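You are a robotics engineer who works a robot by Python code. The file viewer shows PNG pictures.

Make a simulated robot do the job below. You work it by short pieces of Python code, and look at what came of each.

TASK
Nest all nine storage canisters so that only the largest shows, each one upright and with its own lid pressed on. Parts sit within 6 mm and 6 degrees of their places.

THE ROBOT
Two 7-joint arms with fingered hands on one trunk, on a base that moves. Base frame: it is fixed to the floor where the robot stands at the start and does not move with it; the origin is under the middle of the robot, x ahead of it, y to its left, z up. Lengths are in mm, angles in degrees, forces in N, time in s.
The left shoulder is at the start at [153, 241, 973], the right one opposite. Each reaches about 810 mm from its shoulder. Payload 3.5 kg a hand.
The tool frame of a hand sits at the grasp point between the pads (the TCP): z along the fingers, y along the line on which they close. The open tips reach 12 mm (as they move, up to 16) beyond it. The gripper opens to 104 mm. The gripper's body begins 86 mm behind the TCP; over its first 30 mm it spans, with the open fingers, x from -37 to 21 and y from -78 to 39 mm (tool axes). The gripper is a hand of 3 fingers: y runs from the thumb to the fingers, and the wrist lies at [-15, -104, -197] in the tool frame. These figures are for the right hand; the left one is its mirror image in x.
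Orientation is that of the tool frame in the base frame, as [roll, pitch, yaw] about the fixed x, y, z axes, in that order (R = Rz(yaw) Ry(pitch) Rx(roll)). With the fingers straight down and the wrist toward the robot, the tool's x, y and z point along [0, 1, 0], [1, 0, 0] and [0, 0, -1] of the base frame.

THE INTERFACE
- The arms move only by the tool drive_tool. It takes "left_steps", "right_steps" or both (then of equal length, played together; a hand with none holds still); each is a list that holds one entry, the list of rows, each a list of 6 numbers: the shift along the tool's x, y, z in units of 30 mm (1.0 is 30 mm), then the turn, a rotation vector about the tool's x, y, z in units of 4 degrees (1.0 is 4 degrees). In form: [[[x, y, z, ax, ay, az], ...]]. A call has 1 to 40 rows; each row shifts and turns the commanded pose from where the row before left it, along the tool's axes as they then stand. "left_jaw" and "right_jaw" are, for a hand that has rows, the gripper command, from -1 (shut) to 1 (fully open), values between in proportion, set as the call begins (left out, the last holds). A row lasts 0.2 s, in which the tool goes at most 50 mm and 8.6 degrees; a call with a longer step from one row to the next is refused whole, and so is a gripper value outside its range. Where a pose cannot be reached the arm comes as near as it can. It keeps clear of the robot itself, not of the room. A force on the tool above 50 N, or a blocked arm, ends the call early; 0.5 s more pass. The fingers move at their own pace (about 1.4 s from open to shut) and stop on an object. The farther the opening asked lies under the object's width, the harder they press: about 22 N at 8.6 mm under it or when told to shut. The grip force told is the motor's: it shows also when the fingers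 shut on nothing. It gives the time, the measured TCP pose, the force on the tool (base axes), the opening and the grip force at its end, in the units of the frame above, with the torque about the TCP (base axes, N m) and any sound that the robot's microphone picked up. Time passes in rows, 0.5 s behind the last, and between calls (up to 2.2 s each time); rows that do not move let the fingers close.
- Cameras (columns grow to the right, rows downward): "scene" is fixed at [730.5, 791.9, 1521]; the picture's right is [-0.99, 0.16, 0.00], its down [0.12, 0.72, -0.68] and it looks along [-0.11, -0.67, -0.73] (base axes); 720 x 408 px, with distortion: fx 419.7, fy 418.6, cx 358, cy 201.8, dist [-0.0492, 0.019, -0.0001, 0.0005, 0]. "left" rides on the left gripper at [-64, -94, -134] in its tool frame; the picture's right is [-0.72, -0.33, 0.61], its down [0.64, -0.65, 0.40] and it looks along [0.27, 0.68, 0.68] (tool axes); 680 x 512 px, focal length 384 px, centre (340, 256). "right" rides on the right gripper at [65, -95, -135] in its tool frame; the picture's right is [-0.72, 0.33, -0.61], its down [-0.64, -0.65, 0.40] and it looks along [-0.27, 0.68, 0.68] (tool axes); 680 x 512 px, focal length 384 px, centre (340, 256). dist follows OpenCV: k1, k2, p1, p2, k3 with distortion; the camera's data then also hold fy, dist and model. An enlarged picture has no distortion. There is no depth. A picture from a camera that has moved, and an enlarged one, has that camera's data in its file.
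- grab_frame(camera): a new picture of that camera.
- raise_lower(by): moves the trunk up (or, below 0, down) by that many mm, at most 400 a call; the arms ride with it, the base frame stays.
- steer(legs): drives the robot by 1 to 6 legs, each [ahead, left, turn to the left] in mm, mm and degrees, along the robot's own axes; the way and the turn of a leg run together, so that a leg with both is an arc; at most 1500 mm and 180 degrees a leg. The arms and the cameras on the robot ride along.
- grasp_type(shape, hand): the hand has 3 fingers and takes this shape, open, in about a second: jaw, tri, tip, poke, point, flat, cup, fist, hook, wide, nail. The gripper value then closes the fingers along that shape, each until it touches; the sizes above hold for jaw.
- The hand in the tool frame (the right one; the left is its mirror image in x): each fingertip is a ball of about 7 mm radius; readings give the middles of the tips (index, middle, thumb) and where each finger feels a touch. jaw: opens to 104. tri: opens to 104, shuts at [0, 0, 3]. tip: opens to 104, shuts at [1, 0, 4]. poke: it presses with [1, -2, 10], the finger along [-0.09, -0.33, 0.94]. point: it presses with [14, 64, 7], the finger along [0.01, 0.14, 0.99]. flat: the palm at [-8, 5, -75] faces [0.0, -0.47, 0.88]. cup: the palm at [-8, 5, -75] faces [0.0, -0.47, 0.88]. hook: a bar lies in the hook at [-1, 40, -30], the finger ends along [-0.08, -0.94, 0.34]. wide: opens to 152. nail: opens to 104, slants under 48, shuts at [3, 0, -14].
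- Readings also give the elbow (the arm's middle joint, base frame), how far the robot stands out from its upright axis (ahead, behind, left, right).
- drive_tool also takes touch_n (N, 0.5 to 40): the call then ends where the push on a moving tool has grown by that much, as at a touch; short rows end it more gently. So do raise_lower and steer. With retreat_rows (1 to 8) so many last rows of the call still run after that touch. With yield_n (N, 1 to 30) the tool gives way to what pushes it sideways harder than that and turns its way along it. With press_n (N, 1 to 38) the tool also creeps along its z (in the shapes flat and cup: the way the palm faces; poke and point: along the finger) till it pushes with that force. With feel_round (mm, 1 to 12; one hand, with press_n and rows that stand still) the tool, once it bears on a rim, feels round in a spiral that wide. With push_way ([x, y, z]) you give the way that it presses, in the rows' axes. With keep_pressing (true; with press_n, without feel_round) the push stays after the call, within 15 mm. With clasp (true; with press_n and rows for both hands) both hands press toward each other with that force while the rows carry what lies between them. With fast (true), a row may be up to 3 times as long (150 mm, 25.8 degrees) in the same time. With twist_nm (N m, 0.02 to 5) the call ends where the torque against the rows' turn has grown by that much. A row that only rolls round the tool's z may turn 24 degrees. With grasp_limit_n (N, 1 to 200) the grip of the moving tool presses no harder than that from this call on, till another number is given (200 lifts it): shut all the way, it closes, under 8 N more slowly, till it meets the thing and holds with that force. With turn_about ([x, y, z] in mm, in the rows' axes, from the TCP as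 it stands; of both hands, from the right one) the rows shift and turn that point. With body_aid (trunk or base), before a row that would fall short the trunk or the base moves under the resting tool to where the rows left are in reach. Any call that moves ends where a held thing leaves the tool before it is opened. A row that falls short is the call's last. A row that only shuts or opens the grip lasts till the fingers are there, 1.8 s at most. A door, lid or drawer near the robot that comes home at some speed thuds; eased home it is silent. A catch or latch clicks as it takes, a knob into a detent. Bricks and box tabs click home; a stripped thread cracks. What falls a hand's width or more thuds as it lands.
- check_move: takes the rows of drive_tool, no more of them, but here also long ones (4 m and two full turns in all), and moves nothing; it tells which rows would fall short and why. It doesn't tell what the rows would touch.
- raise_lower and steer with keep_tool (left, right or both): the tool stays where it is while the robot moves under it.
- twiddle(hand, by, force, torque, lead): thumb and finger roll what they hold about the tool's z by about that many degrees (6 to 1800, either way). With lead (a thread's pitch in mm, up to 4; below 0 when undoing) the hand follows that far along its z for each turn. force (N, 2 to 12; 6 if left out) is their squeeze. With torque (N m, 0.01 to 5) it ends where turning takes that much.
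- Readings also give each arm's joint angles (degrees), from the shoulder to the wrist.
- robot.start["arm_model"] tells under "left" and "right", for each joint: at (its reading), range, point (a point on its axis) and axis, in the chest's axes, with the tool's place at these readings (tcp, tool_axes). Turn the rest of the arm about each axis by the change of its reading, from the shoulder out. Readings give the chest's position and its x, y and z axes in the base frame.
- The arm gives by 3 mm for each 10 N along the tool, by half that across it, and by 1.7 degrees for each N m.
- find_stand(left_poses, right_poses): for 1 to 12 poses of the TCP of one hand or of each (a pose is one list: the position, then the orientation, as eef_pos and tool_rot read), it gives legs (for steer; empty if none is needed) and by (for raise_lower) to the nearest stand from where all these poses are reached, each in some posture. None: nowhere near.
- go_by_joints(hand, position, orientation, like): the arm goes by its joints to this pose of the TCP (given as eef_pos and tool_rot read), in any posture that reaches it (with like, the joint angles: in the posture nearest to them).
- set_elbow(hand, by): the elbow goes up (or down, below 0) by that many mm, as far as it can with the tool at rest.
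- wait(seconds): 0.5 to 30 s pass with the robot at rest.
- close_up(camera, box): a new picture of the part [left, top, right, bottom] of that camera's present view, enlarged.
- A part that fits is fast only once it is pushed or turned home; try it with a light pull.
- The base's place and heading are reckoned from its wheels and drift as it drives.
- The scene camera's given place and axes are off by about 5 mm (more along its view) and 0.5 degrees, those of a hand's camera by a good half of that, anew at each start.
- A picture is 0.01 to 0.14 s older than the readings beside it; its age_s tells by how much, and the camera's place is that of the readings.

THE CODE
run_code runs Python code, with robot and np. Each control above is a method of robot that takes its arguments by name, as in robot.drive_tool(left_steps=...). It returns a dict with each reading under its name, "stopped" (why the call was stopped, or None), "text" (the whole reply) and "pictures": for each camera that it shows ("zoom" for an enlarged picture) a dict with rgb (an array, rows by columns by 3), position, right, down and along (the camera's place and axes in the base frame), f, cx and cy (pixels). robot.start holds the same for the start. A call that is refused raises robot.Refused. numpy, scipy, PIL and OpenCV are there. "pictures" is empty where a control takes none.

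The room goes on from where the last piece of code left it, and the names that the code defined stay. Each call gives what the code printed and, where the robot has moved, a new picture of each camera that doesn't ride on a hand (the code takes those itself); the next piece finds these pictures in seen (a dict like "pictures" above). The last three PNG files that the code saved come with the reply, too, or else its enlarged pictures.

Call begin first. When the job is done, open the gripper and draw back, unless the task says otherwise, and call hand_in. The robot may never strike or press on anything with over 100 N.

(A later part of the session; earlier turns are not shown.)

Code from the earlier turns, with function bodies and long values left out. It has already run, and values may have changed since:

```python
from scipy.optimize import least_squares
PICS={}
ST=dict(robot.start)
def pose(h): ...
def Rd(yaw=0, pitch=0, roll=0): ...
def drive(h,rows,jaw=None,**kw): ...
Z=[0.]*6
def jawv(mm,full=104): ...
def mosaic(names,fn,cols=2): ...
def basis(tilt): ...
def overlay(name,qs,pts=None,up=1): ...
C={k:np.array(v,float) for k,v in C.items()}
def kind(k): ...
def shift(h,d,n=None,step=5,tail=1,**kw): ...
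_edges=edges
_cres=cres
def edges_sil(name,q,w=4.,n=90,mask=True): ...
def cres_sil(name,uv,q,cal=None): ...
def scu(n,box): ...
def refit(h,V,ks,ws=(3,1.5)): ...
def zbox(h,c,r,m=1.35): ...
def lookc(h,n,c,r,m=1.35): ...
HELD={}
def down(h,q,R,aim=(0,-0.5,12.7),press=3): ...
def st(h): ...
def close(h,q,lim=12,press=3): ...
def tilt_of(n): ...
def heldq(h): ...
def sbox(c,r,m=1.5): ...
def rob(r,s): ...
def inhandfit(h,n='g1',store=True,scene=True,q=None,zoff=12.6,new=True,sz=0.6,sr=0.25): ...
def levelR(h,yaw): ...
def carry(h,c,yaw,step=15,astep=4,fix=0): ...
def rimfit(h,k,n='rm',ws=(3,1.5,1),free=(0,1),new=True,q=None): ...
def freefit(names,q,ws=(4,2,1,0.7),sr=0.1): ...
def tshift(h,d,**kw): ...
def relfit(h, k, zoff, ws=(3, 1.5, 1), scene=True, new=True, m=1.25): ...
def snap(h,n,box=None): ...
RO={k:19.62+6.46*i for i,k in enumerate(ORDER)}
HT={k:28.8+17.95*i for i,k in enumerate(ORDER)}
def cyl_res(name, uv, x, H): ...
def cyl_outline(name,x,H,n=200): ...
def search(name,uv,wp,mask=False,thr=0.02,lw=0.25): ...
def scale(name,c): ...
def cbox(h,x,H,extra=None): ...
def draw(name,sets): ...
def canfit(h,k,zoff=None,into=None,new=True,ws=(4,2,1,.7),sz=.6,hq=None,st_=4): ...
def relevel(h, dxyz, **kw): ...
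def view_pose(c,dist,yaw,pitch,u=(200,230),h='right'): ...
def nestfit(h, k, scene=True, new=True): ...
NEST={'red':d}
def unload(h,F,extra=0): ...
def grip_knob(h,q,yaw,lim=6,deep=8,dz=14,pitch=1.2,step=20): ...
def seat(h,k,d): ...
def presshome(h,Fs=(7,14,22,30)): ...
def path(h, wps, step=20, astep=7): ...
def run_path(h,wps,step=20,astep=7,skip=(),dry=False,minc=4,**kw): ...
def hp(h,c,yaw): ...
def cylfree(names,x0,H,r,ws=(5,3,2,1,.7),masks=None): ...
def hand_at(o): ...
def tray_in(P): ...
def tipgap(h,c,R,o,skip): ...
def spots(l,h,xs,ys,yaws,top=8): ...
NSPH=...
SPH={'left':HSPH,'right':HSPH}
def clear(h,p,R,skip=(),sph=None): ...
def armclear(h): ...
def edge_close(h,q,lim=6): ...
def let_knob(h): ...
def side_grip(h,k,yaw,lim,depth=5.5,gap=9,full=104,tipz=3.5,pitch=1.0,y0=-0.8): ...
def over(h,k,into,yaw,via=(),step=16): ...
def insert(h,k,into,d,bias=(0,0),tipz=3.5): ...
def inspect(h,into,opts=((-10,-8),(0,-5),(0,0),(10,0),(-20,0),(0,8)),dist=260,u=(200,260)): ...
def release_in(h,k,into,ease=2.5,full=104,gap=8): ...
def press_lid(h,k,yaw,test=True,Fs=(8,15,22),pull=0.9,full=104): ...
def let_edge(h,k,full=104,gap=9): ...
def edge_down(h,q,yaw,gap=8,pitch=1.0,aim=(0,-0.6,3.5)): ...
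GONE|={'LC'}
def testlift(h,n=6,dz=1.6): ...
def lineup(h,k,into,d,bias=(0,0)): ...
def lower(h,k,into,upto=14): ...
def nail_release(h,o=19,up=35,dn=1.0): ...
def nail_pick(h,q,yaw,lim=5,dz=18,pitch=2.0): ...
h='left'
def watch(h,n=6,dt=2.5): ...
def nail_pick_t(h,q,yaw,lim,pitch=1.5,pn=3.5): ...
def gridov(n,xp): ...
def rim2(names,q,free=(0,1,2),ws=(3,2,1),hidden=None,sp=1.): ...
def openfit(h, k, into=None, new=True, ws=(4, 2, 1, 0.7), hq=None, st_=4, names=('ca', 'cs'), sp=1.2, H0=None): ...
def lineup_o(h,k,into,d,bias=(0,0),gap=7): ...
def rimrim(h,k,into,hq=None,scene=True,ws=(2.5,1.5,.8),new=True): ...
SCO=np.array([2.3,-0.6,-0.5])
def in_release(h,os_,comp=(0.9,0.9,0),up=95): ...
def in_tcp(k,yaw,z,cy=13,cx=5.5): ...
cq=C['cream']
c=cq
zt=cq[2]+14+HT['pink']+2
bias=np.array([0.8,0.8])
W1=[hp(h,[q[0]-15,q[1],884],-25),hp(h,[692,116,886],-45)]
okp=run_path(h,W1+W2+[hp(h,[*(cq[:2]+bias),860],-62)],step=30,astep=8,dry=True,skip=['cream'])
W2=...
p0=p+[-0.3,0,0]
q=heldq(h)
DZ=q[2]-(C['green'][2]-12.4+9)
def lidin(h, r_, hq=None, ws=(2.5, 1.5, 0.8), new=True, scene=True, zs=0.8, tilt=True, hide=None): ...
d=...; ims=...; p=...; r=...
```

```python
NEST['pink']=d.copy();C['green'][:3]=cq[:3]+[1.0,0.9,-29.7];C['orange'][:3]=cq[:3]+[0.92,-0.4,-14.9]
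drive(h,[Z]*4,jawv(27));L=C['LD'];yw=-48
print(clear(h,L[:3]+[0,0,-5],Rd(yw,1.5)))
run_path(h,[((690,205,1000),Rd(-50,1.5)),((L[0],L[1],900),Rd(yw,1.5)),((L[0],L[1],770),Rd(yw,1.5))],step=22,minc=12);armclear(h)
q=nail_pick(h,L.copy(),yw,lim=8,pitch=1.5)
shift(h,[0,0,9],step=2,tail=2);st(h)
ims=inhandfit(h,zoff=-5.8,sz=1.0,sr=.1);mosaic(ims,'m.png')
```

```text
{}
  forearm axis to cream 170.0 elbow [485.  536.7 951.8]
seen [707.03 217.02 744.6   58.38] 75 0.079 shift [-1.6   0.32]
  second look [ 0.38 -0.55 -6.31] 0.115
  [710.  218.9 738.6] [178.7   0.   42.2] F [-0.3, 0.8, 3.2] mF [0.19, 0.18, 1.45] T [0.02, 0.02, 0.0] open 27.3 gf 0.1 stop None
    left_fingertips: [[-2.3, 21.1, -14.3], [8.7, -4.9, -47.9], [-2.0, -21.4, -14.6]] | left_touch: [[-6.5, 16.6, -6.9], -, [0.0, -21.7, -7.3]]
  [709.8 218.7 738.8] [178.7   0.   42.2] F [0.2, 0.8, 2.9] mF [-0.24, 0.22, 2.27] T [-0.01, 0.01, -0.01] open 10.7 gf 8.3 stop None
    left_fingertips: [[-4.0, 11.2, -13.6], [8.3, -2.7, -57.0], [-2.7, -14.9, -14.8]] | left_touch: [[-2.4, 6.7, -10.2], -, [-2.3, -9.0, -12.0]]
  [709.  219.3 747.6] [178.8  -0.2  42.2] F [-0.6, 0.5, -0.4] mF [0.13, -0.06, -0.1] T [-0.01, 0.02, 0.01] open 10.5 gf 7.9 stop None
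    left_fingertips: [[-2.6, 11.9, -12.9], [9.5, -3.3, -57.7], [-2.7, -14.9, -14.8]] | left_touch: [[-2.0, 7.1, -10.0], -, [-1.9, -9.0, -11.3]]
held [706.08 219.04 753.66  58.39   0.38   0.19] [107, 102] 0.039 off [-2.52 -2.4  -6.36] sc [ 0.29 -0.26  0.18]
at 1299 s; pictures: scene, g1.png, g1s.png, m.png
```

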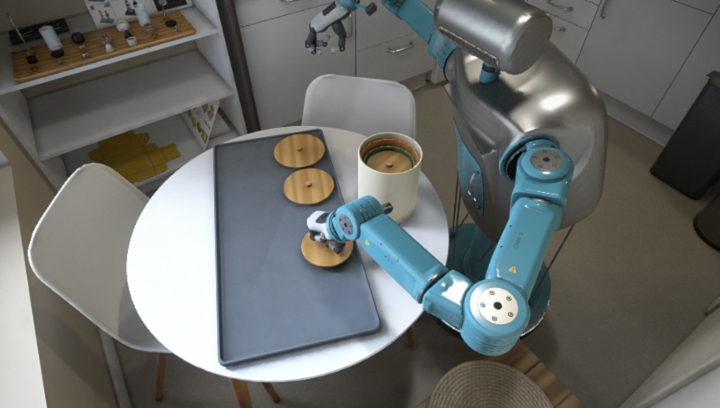

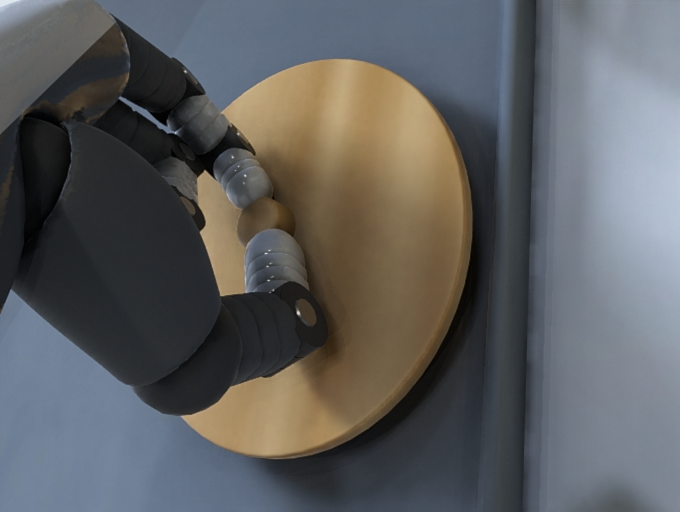

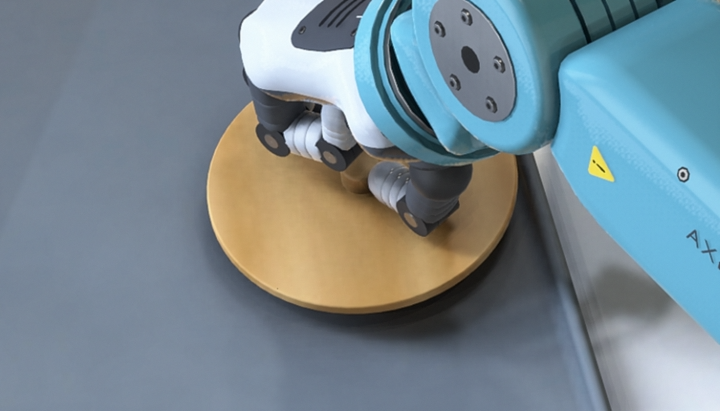

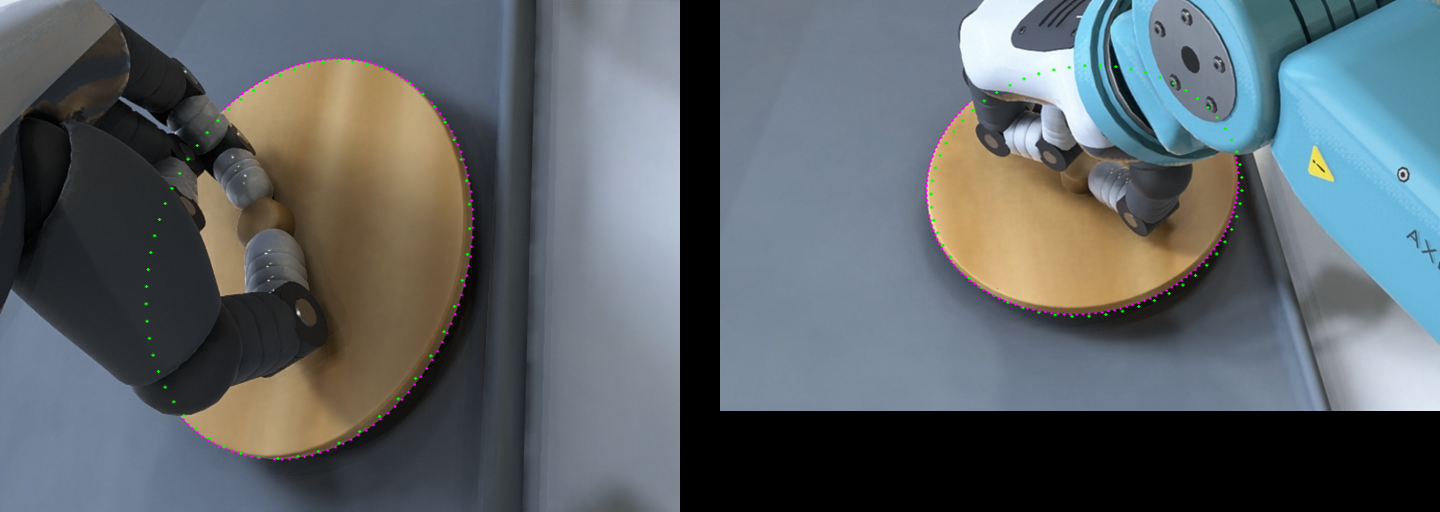

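```python
GONE.add('LD');q=heldq(h);bias=C['green'][:2]-cq[:2]
def over_cream(h,bias,yw0,yw1,up=14):
    q=heldq(h)
    W=[hp(h,[q[0],q[1],850],yw0),hp(h,[q[0]-8,q[1],940],yw0),hp(h,[*(cq[:2]+bias),945],yw1),hp(h,[*(cq[:2]+bias),cq[2]+up],yw1)]
    run_path(h,W,step=16,astep=3);drive(h,[Z]*2);st(h)
def fixlid(h,x):
    p,R=PICS['na']['tool'];HELD[h].update(off=R.T@(x[:3]-p),n=R.T@basis(x[9:11])[:,2]);print('   off',HELD[h]['off'])
over_cream(h,bias,yw,-62)
d,x,ims=lidin(h,RO['green'],ws=(3.5,2,1,.8));fixlid(h,x)
relevel(h,[bias[0]-d[0],bias[1]-d[1],-(d[2]+4)],tail=2)
d,x,i2=lidin(h,RO['green']);fixlid(h,x);mosaic(ims+i2,'m.png')
```

```text
rows 29 {'cream': 14.6} every row is in reach
  [547.2  98.7 913.6] [177.9   0.2  28. ] F [-0.4, 0.0, -0.5] mF [0.01, -0.09, -0.19] T [-0.01, 0.03, 0.03] open 10.3 gf 8.2 stop None
    left_fingertips: [[-2.6, 11.9, -12.9], [9.5, -3.3, -57.7], [-2.7, -14.9, -14.8]] | left_touch: [[-1.9, 7.0, -10.7], -, [-2.5, -9.1, -11.8]]
lid-cream [ 1.33  0.45 14.07] tilt [-0.98  2.27] cream [542.19  99.73 905.78] [(132, 76), (107, 73)] sc [ 3.4  -1.12 -0.55]
   off [-2.73 -2.44 -6.38]
lid-cream [ 1.16  1.92 -3.85] tilt [ 0.21 -0.03] cream [542.79  99.44 904.8 ] [(126, 97), (78, 103)] sc [ 2.67 -1.2  -0.26]
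   off [-2.76 -2.42 -6.47]
at 1307 s; pictures: scene, na.png, ns.png, m.png
```

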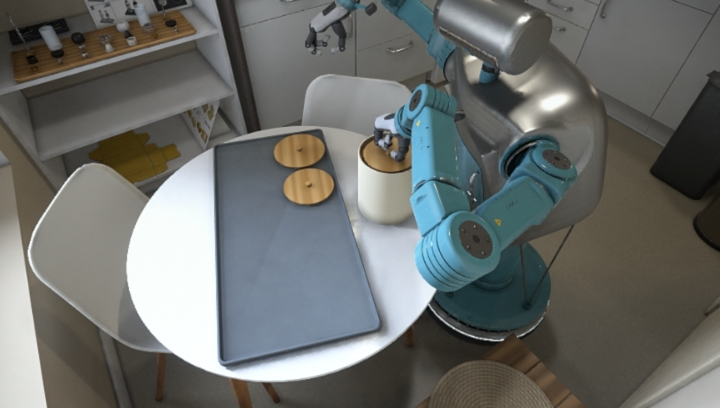

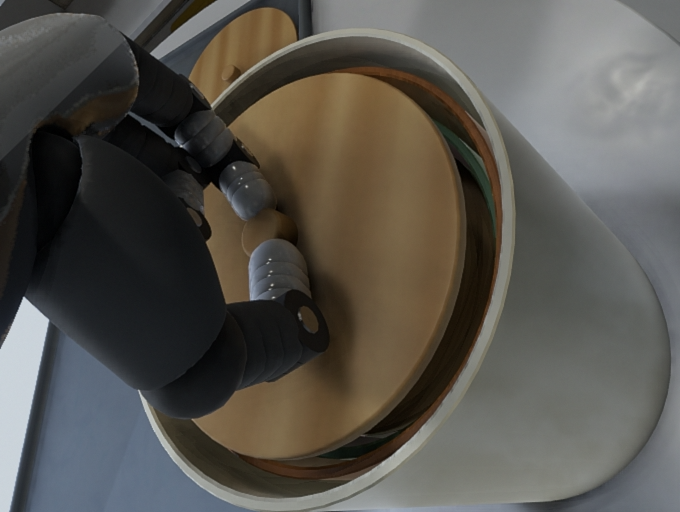

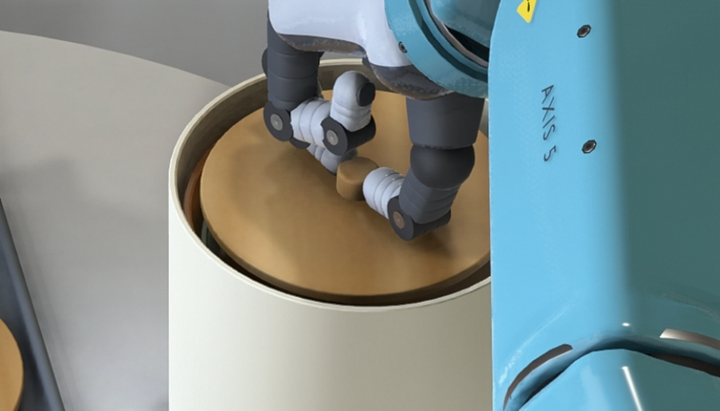

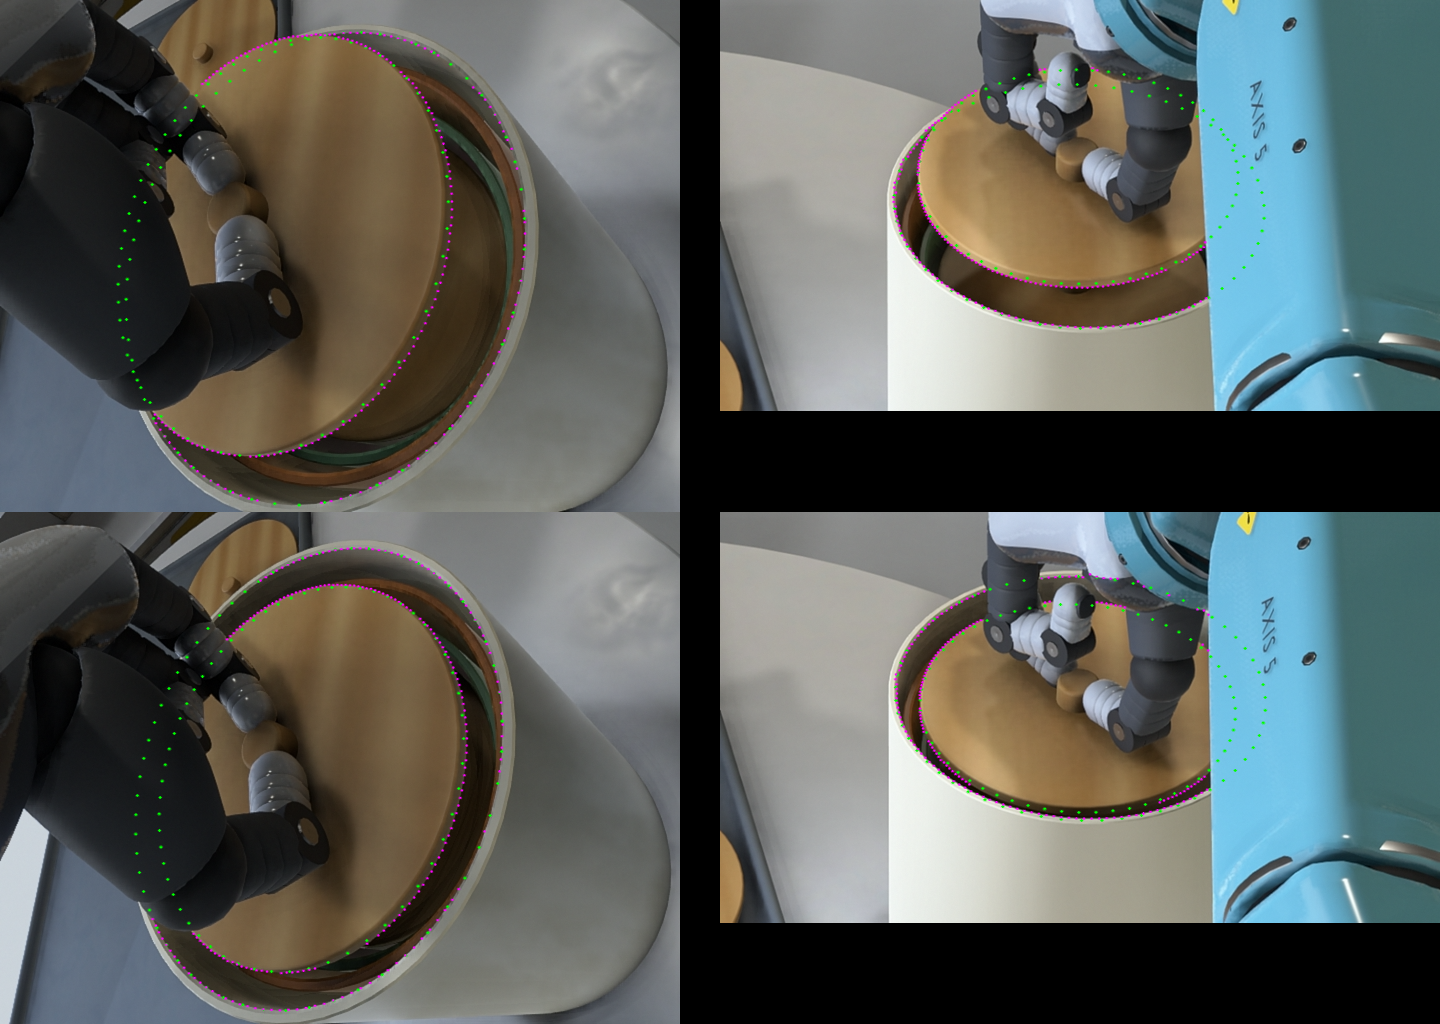

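```python
r=shift(h,[bias[0]-d[0],bias[1]-d[1],0],n=1,tail=0)
r=shift(h,[0,0,-(d[2]+20)],step=2.5,touch_n=2,tail=2);st(h)
d,x,ims=lidin(h,RO['green'])
if not r['stopped'] and np.linalg.norm(d[:2]-bias)<2.5:
    e=bias-d[:2]
    if np.linalg.norm(e)>0.6:shift(h,[e[0]*.8,e[1]*.8,0],n=1,tail=1)
    r=shift(h,[0,0,-11],step=1.5,touch_n=2,tail=0);st(h)
    r=drive(h,[Z]*6,press_n=3);st(h)
    d,x,ims=lidin(h,RO['green'])
mosaic(ims,'m.png')
```

```text
[547.2  99.9 877.6] [177.9  -2.3  28. ] F [0.1, 0.9, -0.2] mF [0.06, -0.22, -0.47] T [0.01, -0.04, 0.0] open 10.3 gf 8.0 stop None
    left_fingertips: [[-2.6, 11.9, -12.9], [9.5, -3.3, -57.7], [-2.7, -14.9, -14.8]] | left_touch: [[-2.5, 6.7, -10.8], -, [-1.4, -9.5, -11.9]]
lid-cream [  1.26   0.83 -20.08] tilt [-0.2  -0.19] cream [542.87  99.   904.8 ] [(85, 98), (42, 94)] sc [ 2.15 -0.99 -0.3 ]
  [546.3  98.9 872.4] [177.9  -2.3  28. ] F [-1.1, 0.1, 0.2] mF [0.06, -0.22, -0.47] T [-0.01, -0.01, 0.0] open 10.5 gf 7.4 stop stopped in row 8 (left hand): the force on the tool changed by as much as was asked; the commanded pose now lies on the row's line, as far along as the tool got
    left_fingertips: [[-4.0, 12.4, -13.6], [9.5, -3.3, -57.7], [-2.4, -13.9, -14.6]] | left_touch: [[-1.4, 7.2, -9.7], -, [-1.8, -9.2, -12.0]] | stopped in row 8 (left hand): the force on the tool changed by as much as was asked; the commanded pose now lies on the row's line, as far along as the tool got
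  [546.   98.5 872.3] [178.1  -2.3  27.9] F [-0.5, -0.1, 1.1] mF [-0.25, 0.56, 2.62] T [0.01, 0.0, -0.03] open 10.6 gf 8.1 stop None
    left_fingertips: [[-2.7, 12.6, -14.2], [9.5, -3.3, -57.7], [-1.5, -14.3, -14.8]] | left_touch: [[-0.9, 7.4, -9.8], -, [-1.2, -9.4, -11.6]]
lid-cream [  1.13   0.46 -27.23] tilt [ 0.32 -0.13] cream [541.98  98.39 905.27] [(65, 103), (36, 94)] sc [ 2.84 -0.6  -0.78]
at 1313 s; pictures: scene, na.png, ns.png, m.png
```

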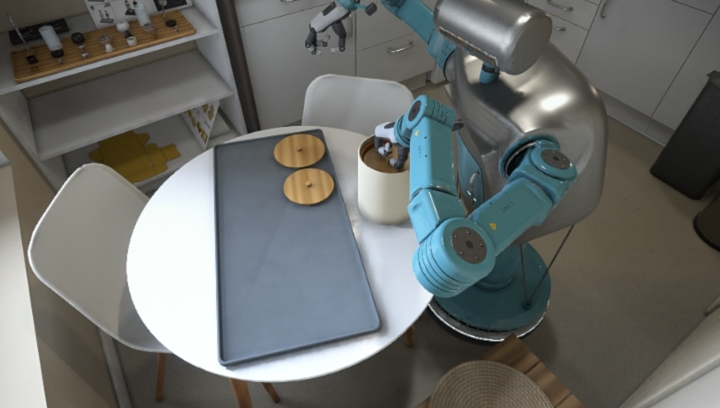

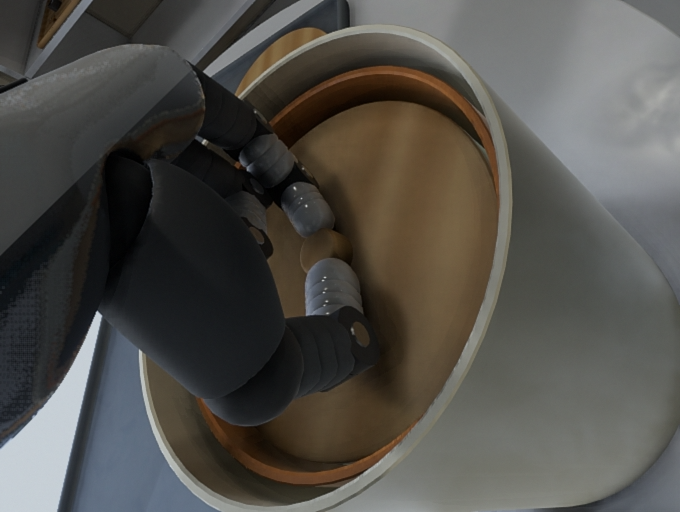

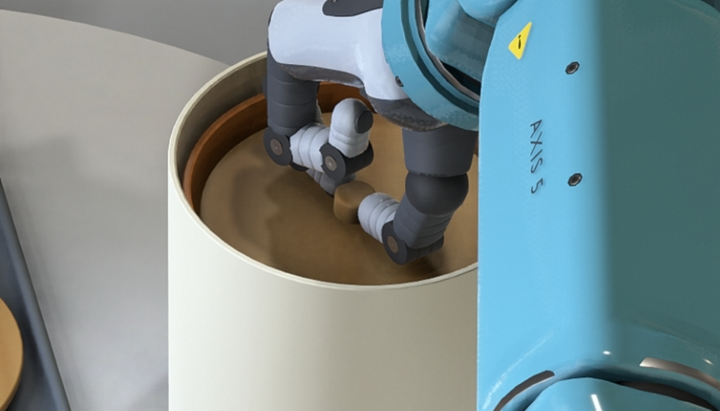

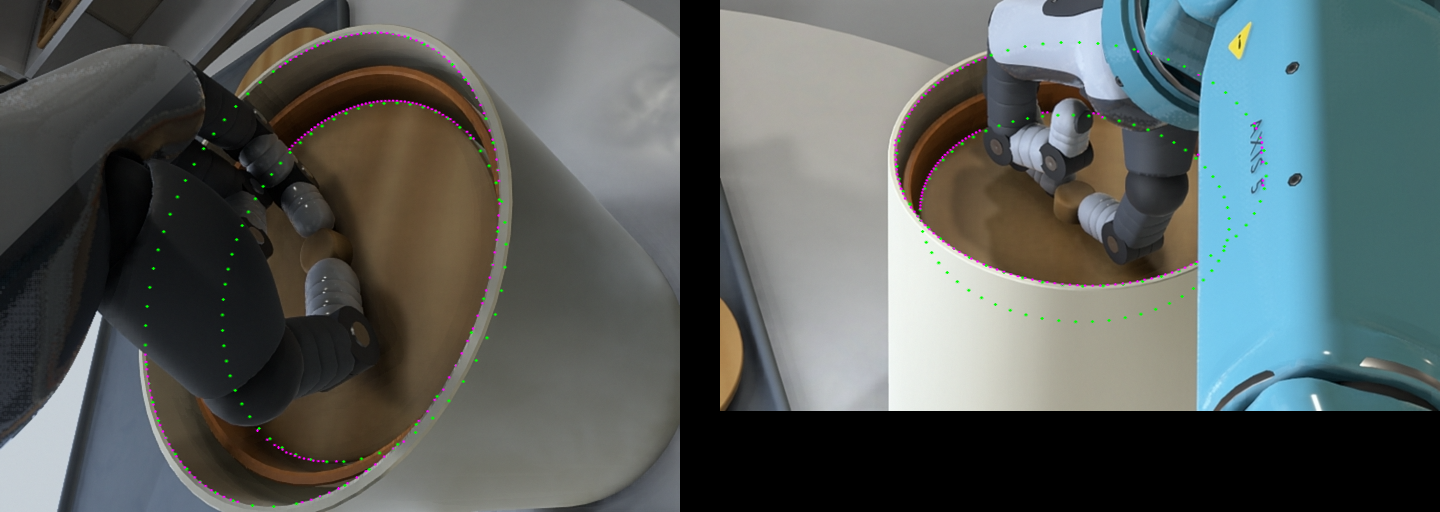

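```python
F,ok=presshome(h,(8,14,20,26));print(F,ok)
def pulltest(h,F,pull=1.5):
    unload(h,F*0.75);drive(h,[Z]*3);st(h)
    for i in range(10):
        fz=ST[h+'_mean force'][2]
        if fz<-pull:break
        r=shift(h,[0,0,1.0 if fz<1.5 else min(3,0.5*fz)],n=1,tail=5);print('   pull',ST[h+'_eef_pos'][2],ST.get(h+'_mean force'),ST[h+'_opening'],r['stopped'],'heard' in r['text'])
        if r['stopped']:break
if ok:
    pulltest(h,F)
    d,x,ims=lidin(h,RO['green'],hq=np.r_[cq[:2]+bias,cq[2]-27.4,RO['green'],0,0]);mosaic(ims,'m.png')
```

```text
[546.1  98.4 871.9] [177.8  -2.4  27.9] F [-0.2, 2.1, 7.1] mF [-0.15, 1.61, 6.9] T [0.01, 0.06, -0.11] open 11.2 gf 8.2 stop None
    left_fingertips: [[-2.7, 12.6, -14.2], [9.5, -3.3, -57.7], [-2.5, -13.2, -15.2]] | left_touch: [[-0.9, 7.0, -10.1], -, [-0.7, -9.9, -9.7]]
  [544.9  99.7 869.8] [177.7  -2.4  27.7] F [0.5, 2.4, 13.1] mF [-0.01, 2.58, 12.75] T [0.0, 0.04, -0.06] open 11.3 gf 8.2 stop None
    left_fingertips: [[-2.7, 12.6, -14.2], [9.5, -3.3, -57.7], [-2.1, -14.1, -15.4]] | left_touch: [[-1.5, 7.1, -8.9], -, [-1.7, -10.1, -9.6]]
  [546.1  98.5 870.6] [177.4  -2.4  27.9] F [-1.1, 3.6, 19.9] mF [-0.61, 3.19, 18.78] T [0.03, 0.11, -0.07] open 12.4 gf 7.6 stop None
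    left_fingertips: [[-2.7, 12.6, -14.2], [9.5, -3.3, -57.7], [-2.1, -14.1, -15.4]] | left_touch: [[-2.8, 8.5, -9.1], -, [-0.4, -10.8, -9.5]] | heard: snap
20 True
  [545.4  98.4 872.4] [177.9  -2.3  27.9] F [1.2, -0.8, 0.3] mF [0.21, -0.57, 0.54] T [-0.01, 0.0, -0.04] open 11.1 gf 7.9 stop None
    left_fingertips: [[-2.7, 12.6, -14.2], [9.5, -3.3, -57.7], [-2.1, -14.0, -14.8]] | left_touch: [[-1.7, 7.1, -10.2], -, [-0.6, -8.2, -12.3]]
   pull 872.5 [0.26, -0.08, -0.09] 11.0 None False
   pull 872.8 [0.36, 0.09, -2.28] 10.3 None False
lid-cream [  1.27  -0.23 -26.95] tilt [0.08 0.06] cream [541.58  98.5  905.24] [(71, 101), (34, 98)] sc [ 3.28 -0.78 -0.71]
at 1322 s; pictures: scene, na.png, ns.png, m.png
```

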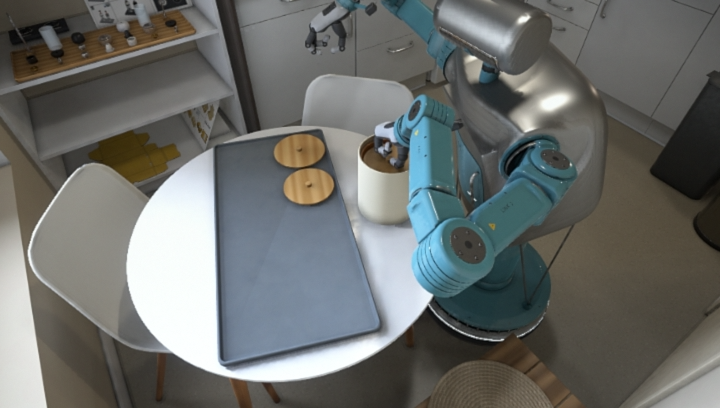

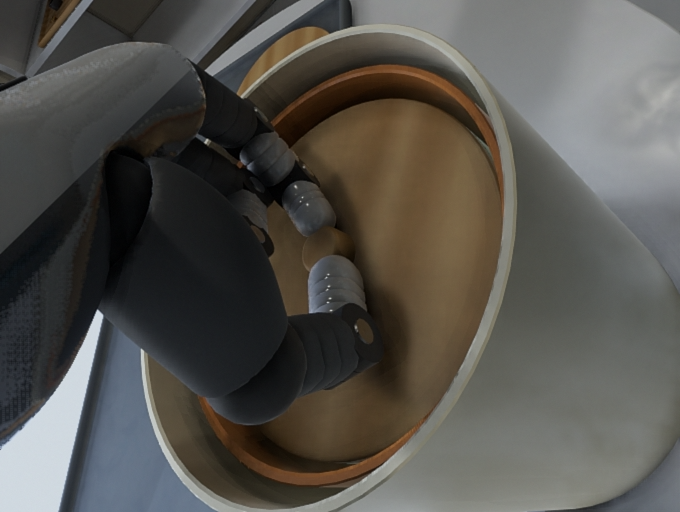

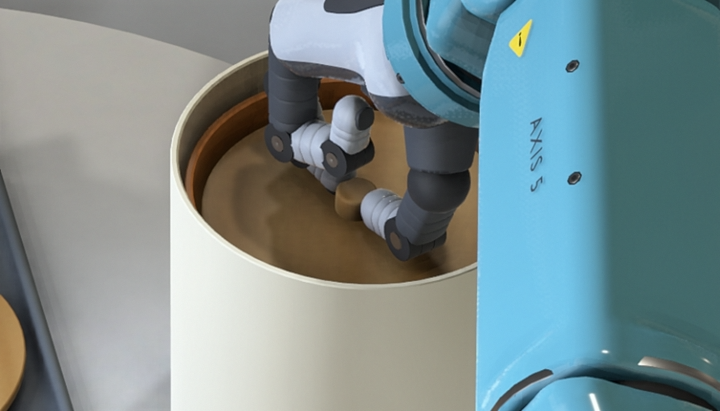

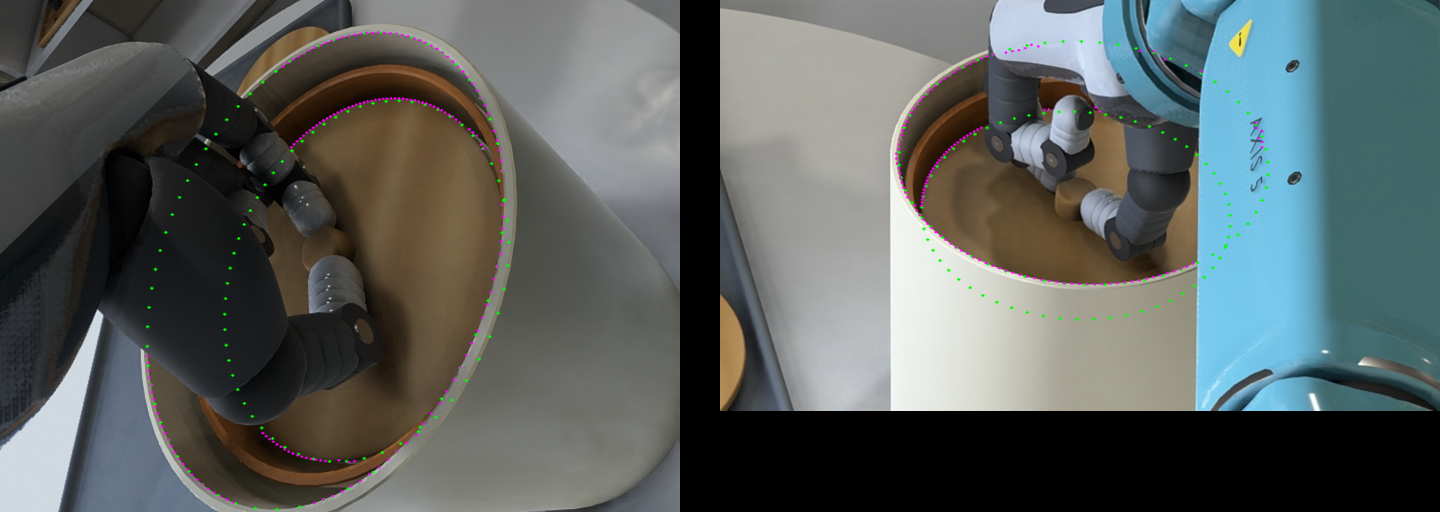

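```python
def release_view(h,o=20,yw=-62,vo=(25,25)):
    shift(h,[0,0,-1.3],n=1,tail=1)
    r=drive(h,[Z]*6,jawv(o));st(h);HELD.pop(h,None);r=drive(h,[Z]*2)
    r=shift(h,[0,0,60],step=5,touch_n=2,tail=0)
    if r['stopped']:st(h);return False
    p,R=pose(h);run_path(h,[(p+[0,0,40],R),((c[0]+vo[0],c[1]+vo[1],1030),Rd(yw,-10))],step=20,skip=['cream']);drive(h,[Z]*3);return True
if release_view(h):
    d,x,ims=lidin(h,RO['green'],hq=np.r_[cq[:2]+bias,cq[2]-27.4,RO['green'],0,0]);NEST['green']=d.copy()
    d1,x1,i1=rimrim(h,'orange','cream',hq=np.r_[cq[:2]+[1,-.4],cq[2]-15],new=False);mosaic(ims+i1,'m.png')
print(run_path('left',[((620,300,1030),Rd(-20,0)),((580,600,980),Rd(40,0))],dry=True))
LB=C['LB'];LA=C['LA']
for yw in (55,65,75):
    W=[((700,-120,980),Rd(35,1.5)),((LB[0],LB[1],900),Rd(55,1.5)),((LB[0],LB[1],739),Rd(55,1.5)),((LB[0],LB[1],945),Rd(55,1.5)),((c[0],c[1],945),Rd(yw,1.5)),((c[0],c[1],885),Rd(yw,1.5))]
    SPH['right']=NSPH;print(yw,run_path('right',W,step=30,astep=8,dry=True))
```

```text
[545.2  98.4 872.2] [177.8  -2.4  27.9] F [0.5, 0.1, 0.6] mF [0.13, -0.03, 1.56] T [-0.01, 0.02, -0.04] open 20.2 gf 0.0 stop None
    left_fingertips: [[-3.6, 16.6, -14.0], [8.0, -4.1, -48.2], [-2.4, -17.1, -15.7]] | left_touch: [-, -, [-1.7, -18.1, -7.8]]
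lid-cream [  1.3   -0.03 -27.35] tilt [-0.51 -0.19] cream [541.97  99.08 906.57] [(200, 129), (77, 116)] sc [ 3.14 -0.37 -1.31]
inner-outer [  0.9   -0.84 -14.93] inner [542.86  98.25 891.67] outer [541.96  99.09 906.6 ] [(157, 126), (58, 117)] sc [ 3.24 -0.58 -1.65]
rows 28 {} every row is in reach
True
rows 35 {'cream': -10.0} every row is in reach
55 False
rows 35 {'cream': -10.0} every row is in reach
65 False
rows 35 {'cream': -10.0} every row is in reach
75 False
at 1331 s; pictures: scene, na.png, ns.png, m.png
```

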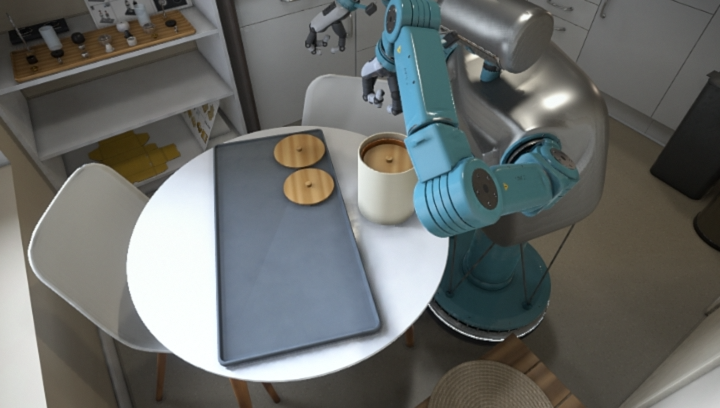

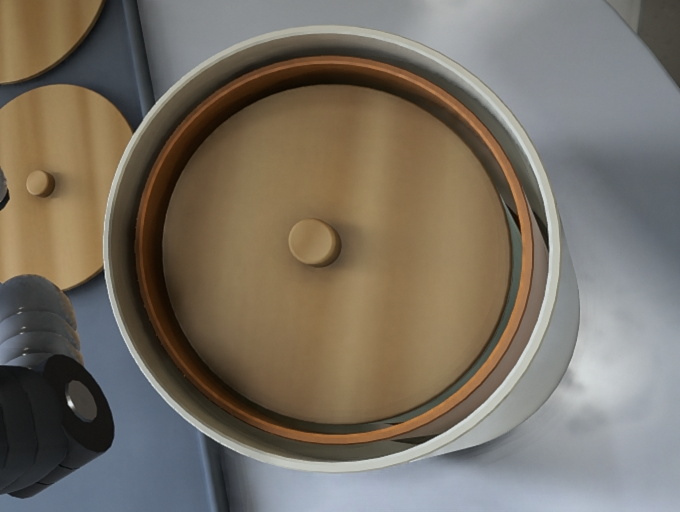

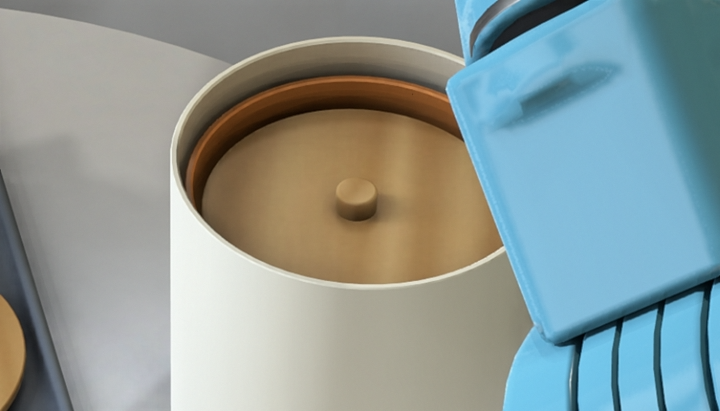

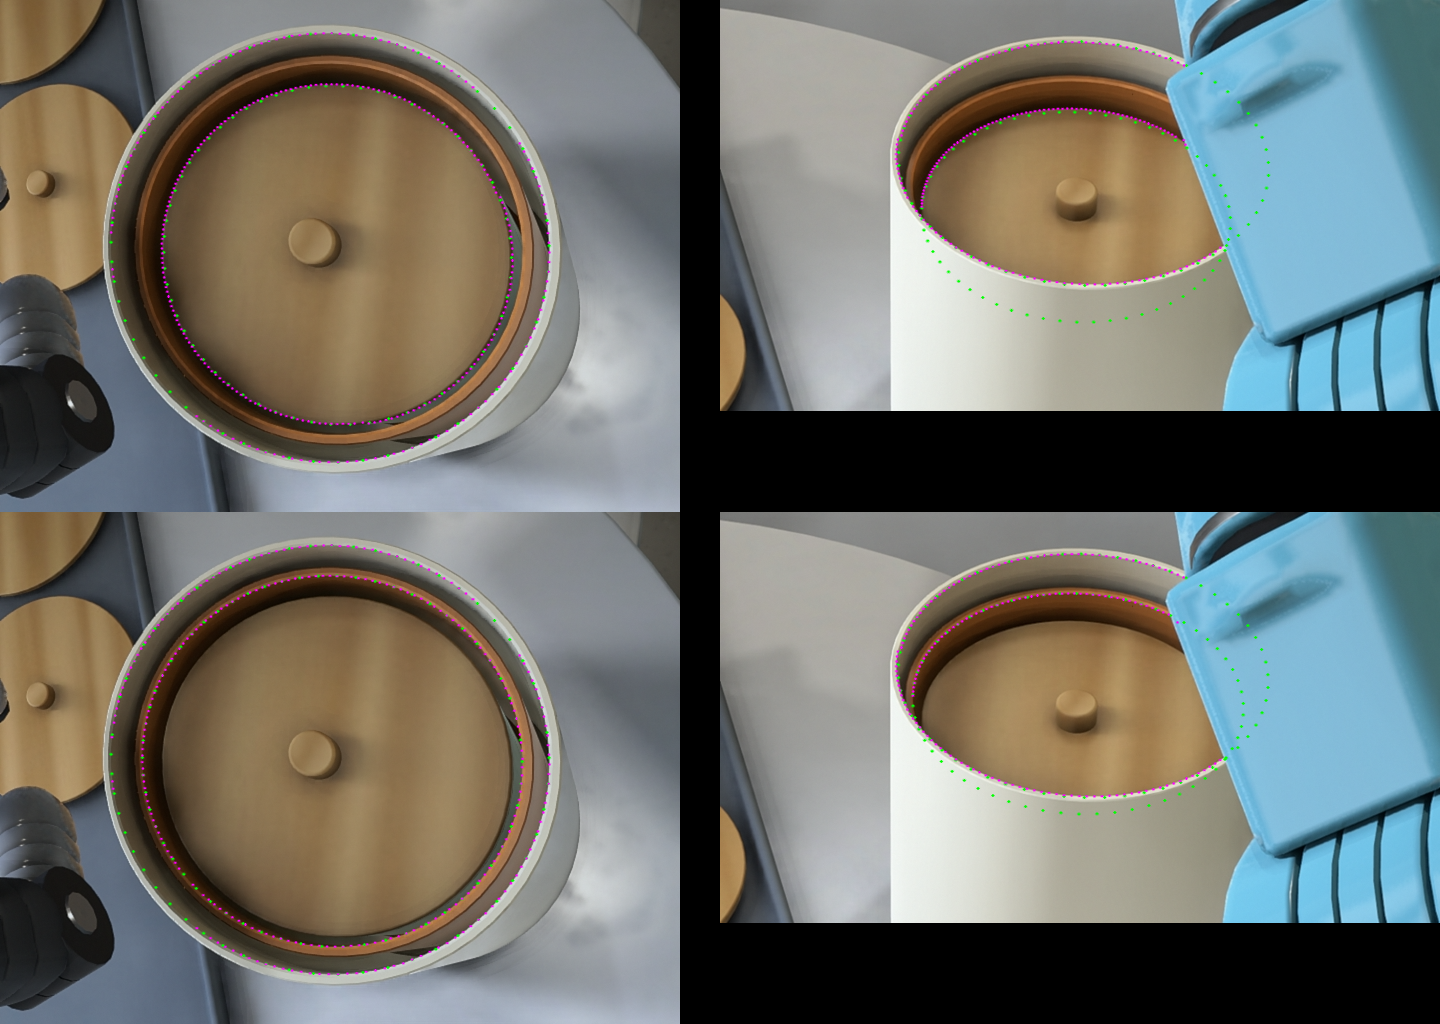

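```python
C['orange'][:3]=cq[:3]+d1;C['green'][:2]=cq[:2]+d[:2]
run_path('left',[((620,300,1030),Rd(-20,0)),((580,600,980),Rd(40,0))],step=28)
h='right';drive(h,[Z]*4,jawv(27));print(ST['right_shape'],ST['right_opening'],ST['right_fingertips']);yw=55
print(clear(h,LB[:3]+[0,0,-5],Rd(yw,1.5)))
run_path(h,[((700,-120,980),Rd(35,1.5)),((LB[0],LB[1],900),Rd(yw,1.5)),((LB[0],LB[1],770),Rd(yw,1.5))],step=22,minc=12);armclear(h)
q=nail_pick(h,LB.copy(),yw,lim=8,pitch=1.5)
shift(h,[0,0,9],step=2,tail=2);st(h)
ims=inhandfit(h,zoff=-5.5,sz=1.0,sr=.1);mosaic(ims,'m.png')
```

```text
nail 25.8 [[1.3, 21.5, -12.5], [-9.1, -4.0, -47.6], [1.8, -21.4, -14.8]]
{}
  forearm axis to cream 168.0 elbow [ 555.5 -328.9  927.2]
seen [732.09  12.72 744.6   64.84] 64 0.198 shift [ 0.94 -1.05]
  second look [-0.4  -0.86 -6.36] 0.208
  [734.5  11.5 737.3] [178.1   0.2 144.9] F [-0.3, 0.3, 1.6] mF [-0.36, -0.21, 1.74] T [-0.04, 0.06, -0.02] open 27.2 gf 0.1 stop None
    right_fingertips: [[1.8, 19.7, -13.8], [-9.1, -4.0, -47.6], [1.8, -21.4, -14.8]] | right_touch: [-, -, [0.3, -21.3, -7.9]]
  [735.7  12.8 737.2] [178.1   0.2 144.9] F [0.0, -0.2, 1.1] mF [0.05, -0.58, 2.14] T [0.02, 0.0, 0.04] open 11.8 gf 8.1 stop None
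    right_fingertips: [[3.2, 13.8, -13.1], [-9.0, -2.3, -58.4], [3.1, -14.3, -15.7]] | right_touch: [[2.1, 7.6, -10.7], -, [3.2, -7.9, -13.0]]
  [732.9  12.6 746.4] [178.    0.  144.9] F [-0.2, -0.6, -0.1] mF [0.15, 0.26, -0.4] T [-0.01, 0.02, 0.01] open 11.7 gf 7.6 stop None
    right_fingertips: [[3.2, 13.8, -13.1], [-9.0, -2.3, -58.4], [3.1, -14.3, -15.7]] | right_touch: [[3.3, 8.1, -11.2], -, [3.3, -7.1, -13.3]]
held [731.8   14.1  752.46  64.82   0.05   0.03] [111, 131] 0.02 off [ 3.09 -0.13 -5.44] sc [-0.14 -0.95  1.08]
at 1354 s; pictures: scene, g1.png, g1s.png, m.png
```

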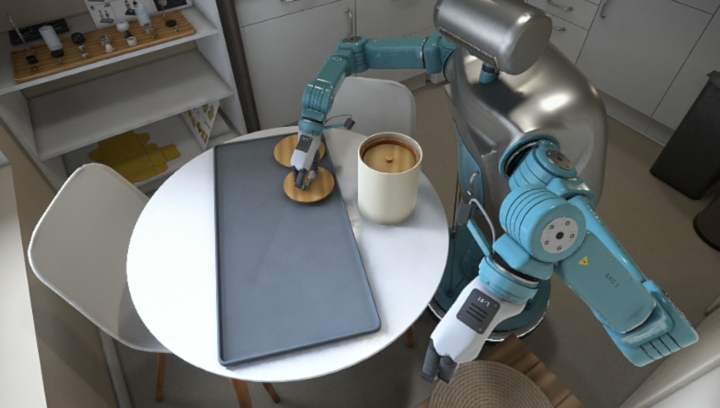

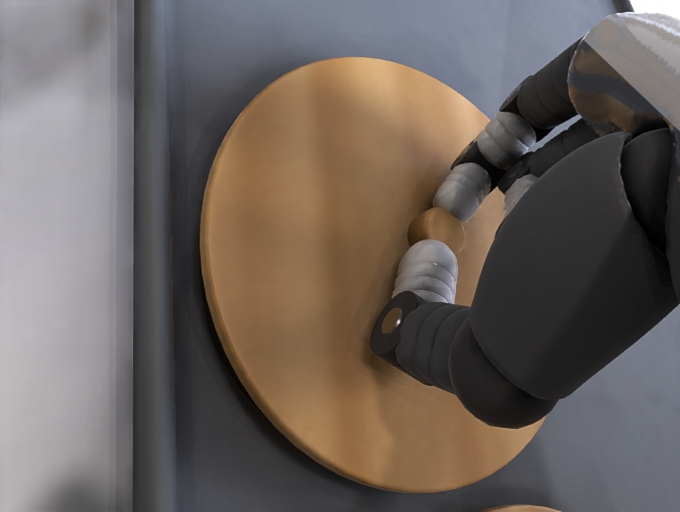

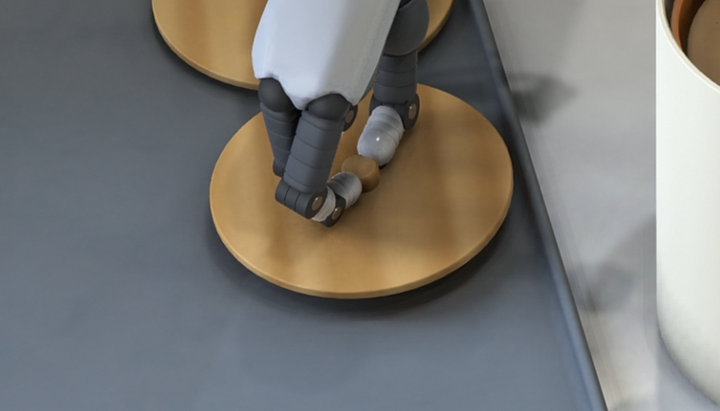

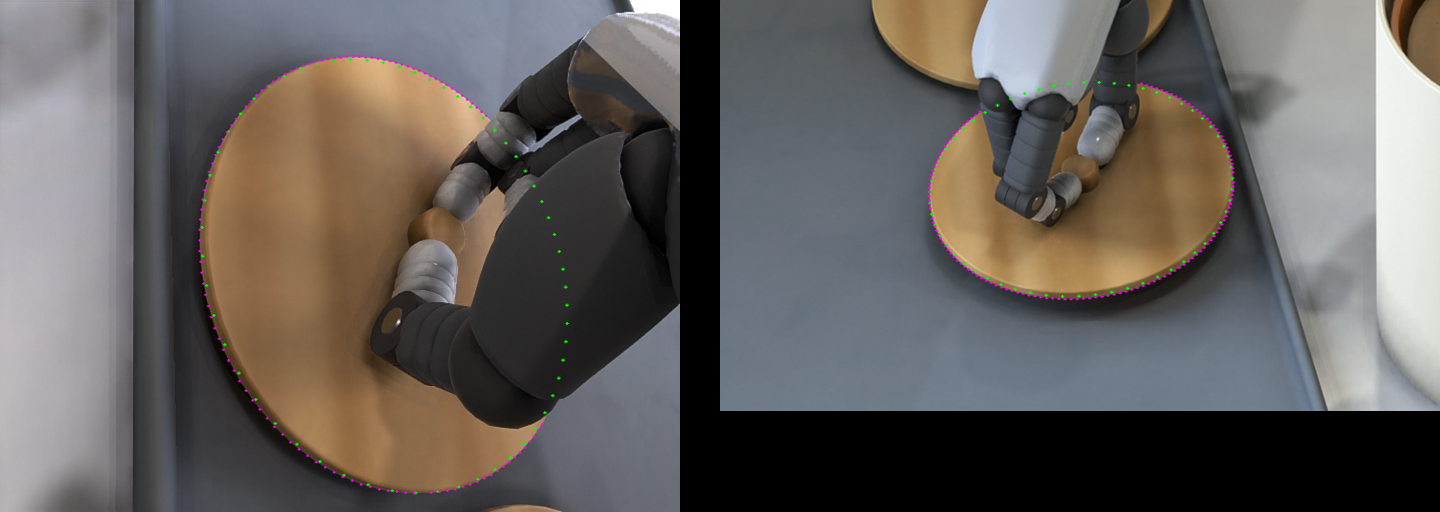

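```python
GONE.add('LB');bias=C['orange'][:2]-cq[:2];print(bias)
over_cream(h,bias+[2,0],yw,62,up=30)
lookc(h,'ra',cq,72,1.3);scu('rs',sbox(cq,72))
a,i1=rim2(['ra','rs'],cq,ws=(4,3,2,1),sp=3.);mosaic(i1,'m.png')
```

```text
[ 0.9  -0.84]
  [549.5  97.8 931.1] [177.9   0.3 152.2] F [0.5, 0.1, -0.5] mF [-0.37, -0.12, -0.14] T [0.01, -0.01, 0.0] open 11.2 gf 7.8 stop None
    right_fingertips: [[3.4, 12.3, -13.4], [-9.0, -2.3, -58.4], [2.8, -13.9, -15.5]] | right_touch: [[2.7, 7.4, -12.3], -, [2.2, -7.6, -14.0]]
rim [543.29 100.12 903.56  68.4 ] sc [ 2.27 -1.9   1.91] [(54, 0.039), (93, 0.093)]
at 1360 s; pictures: scene, ra.png, rs.png, m.png
```

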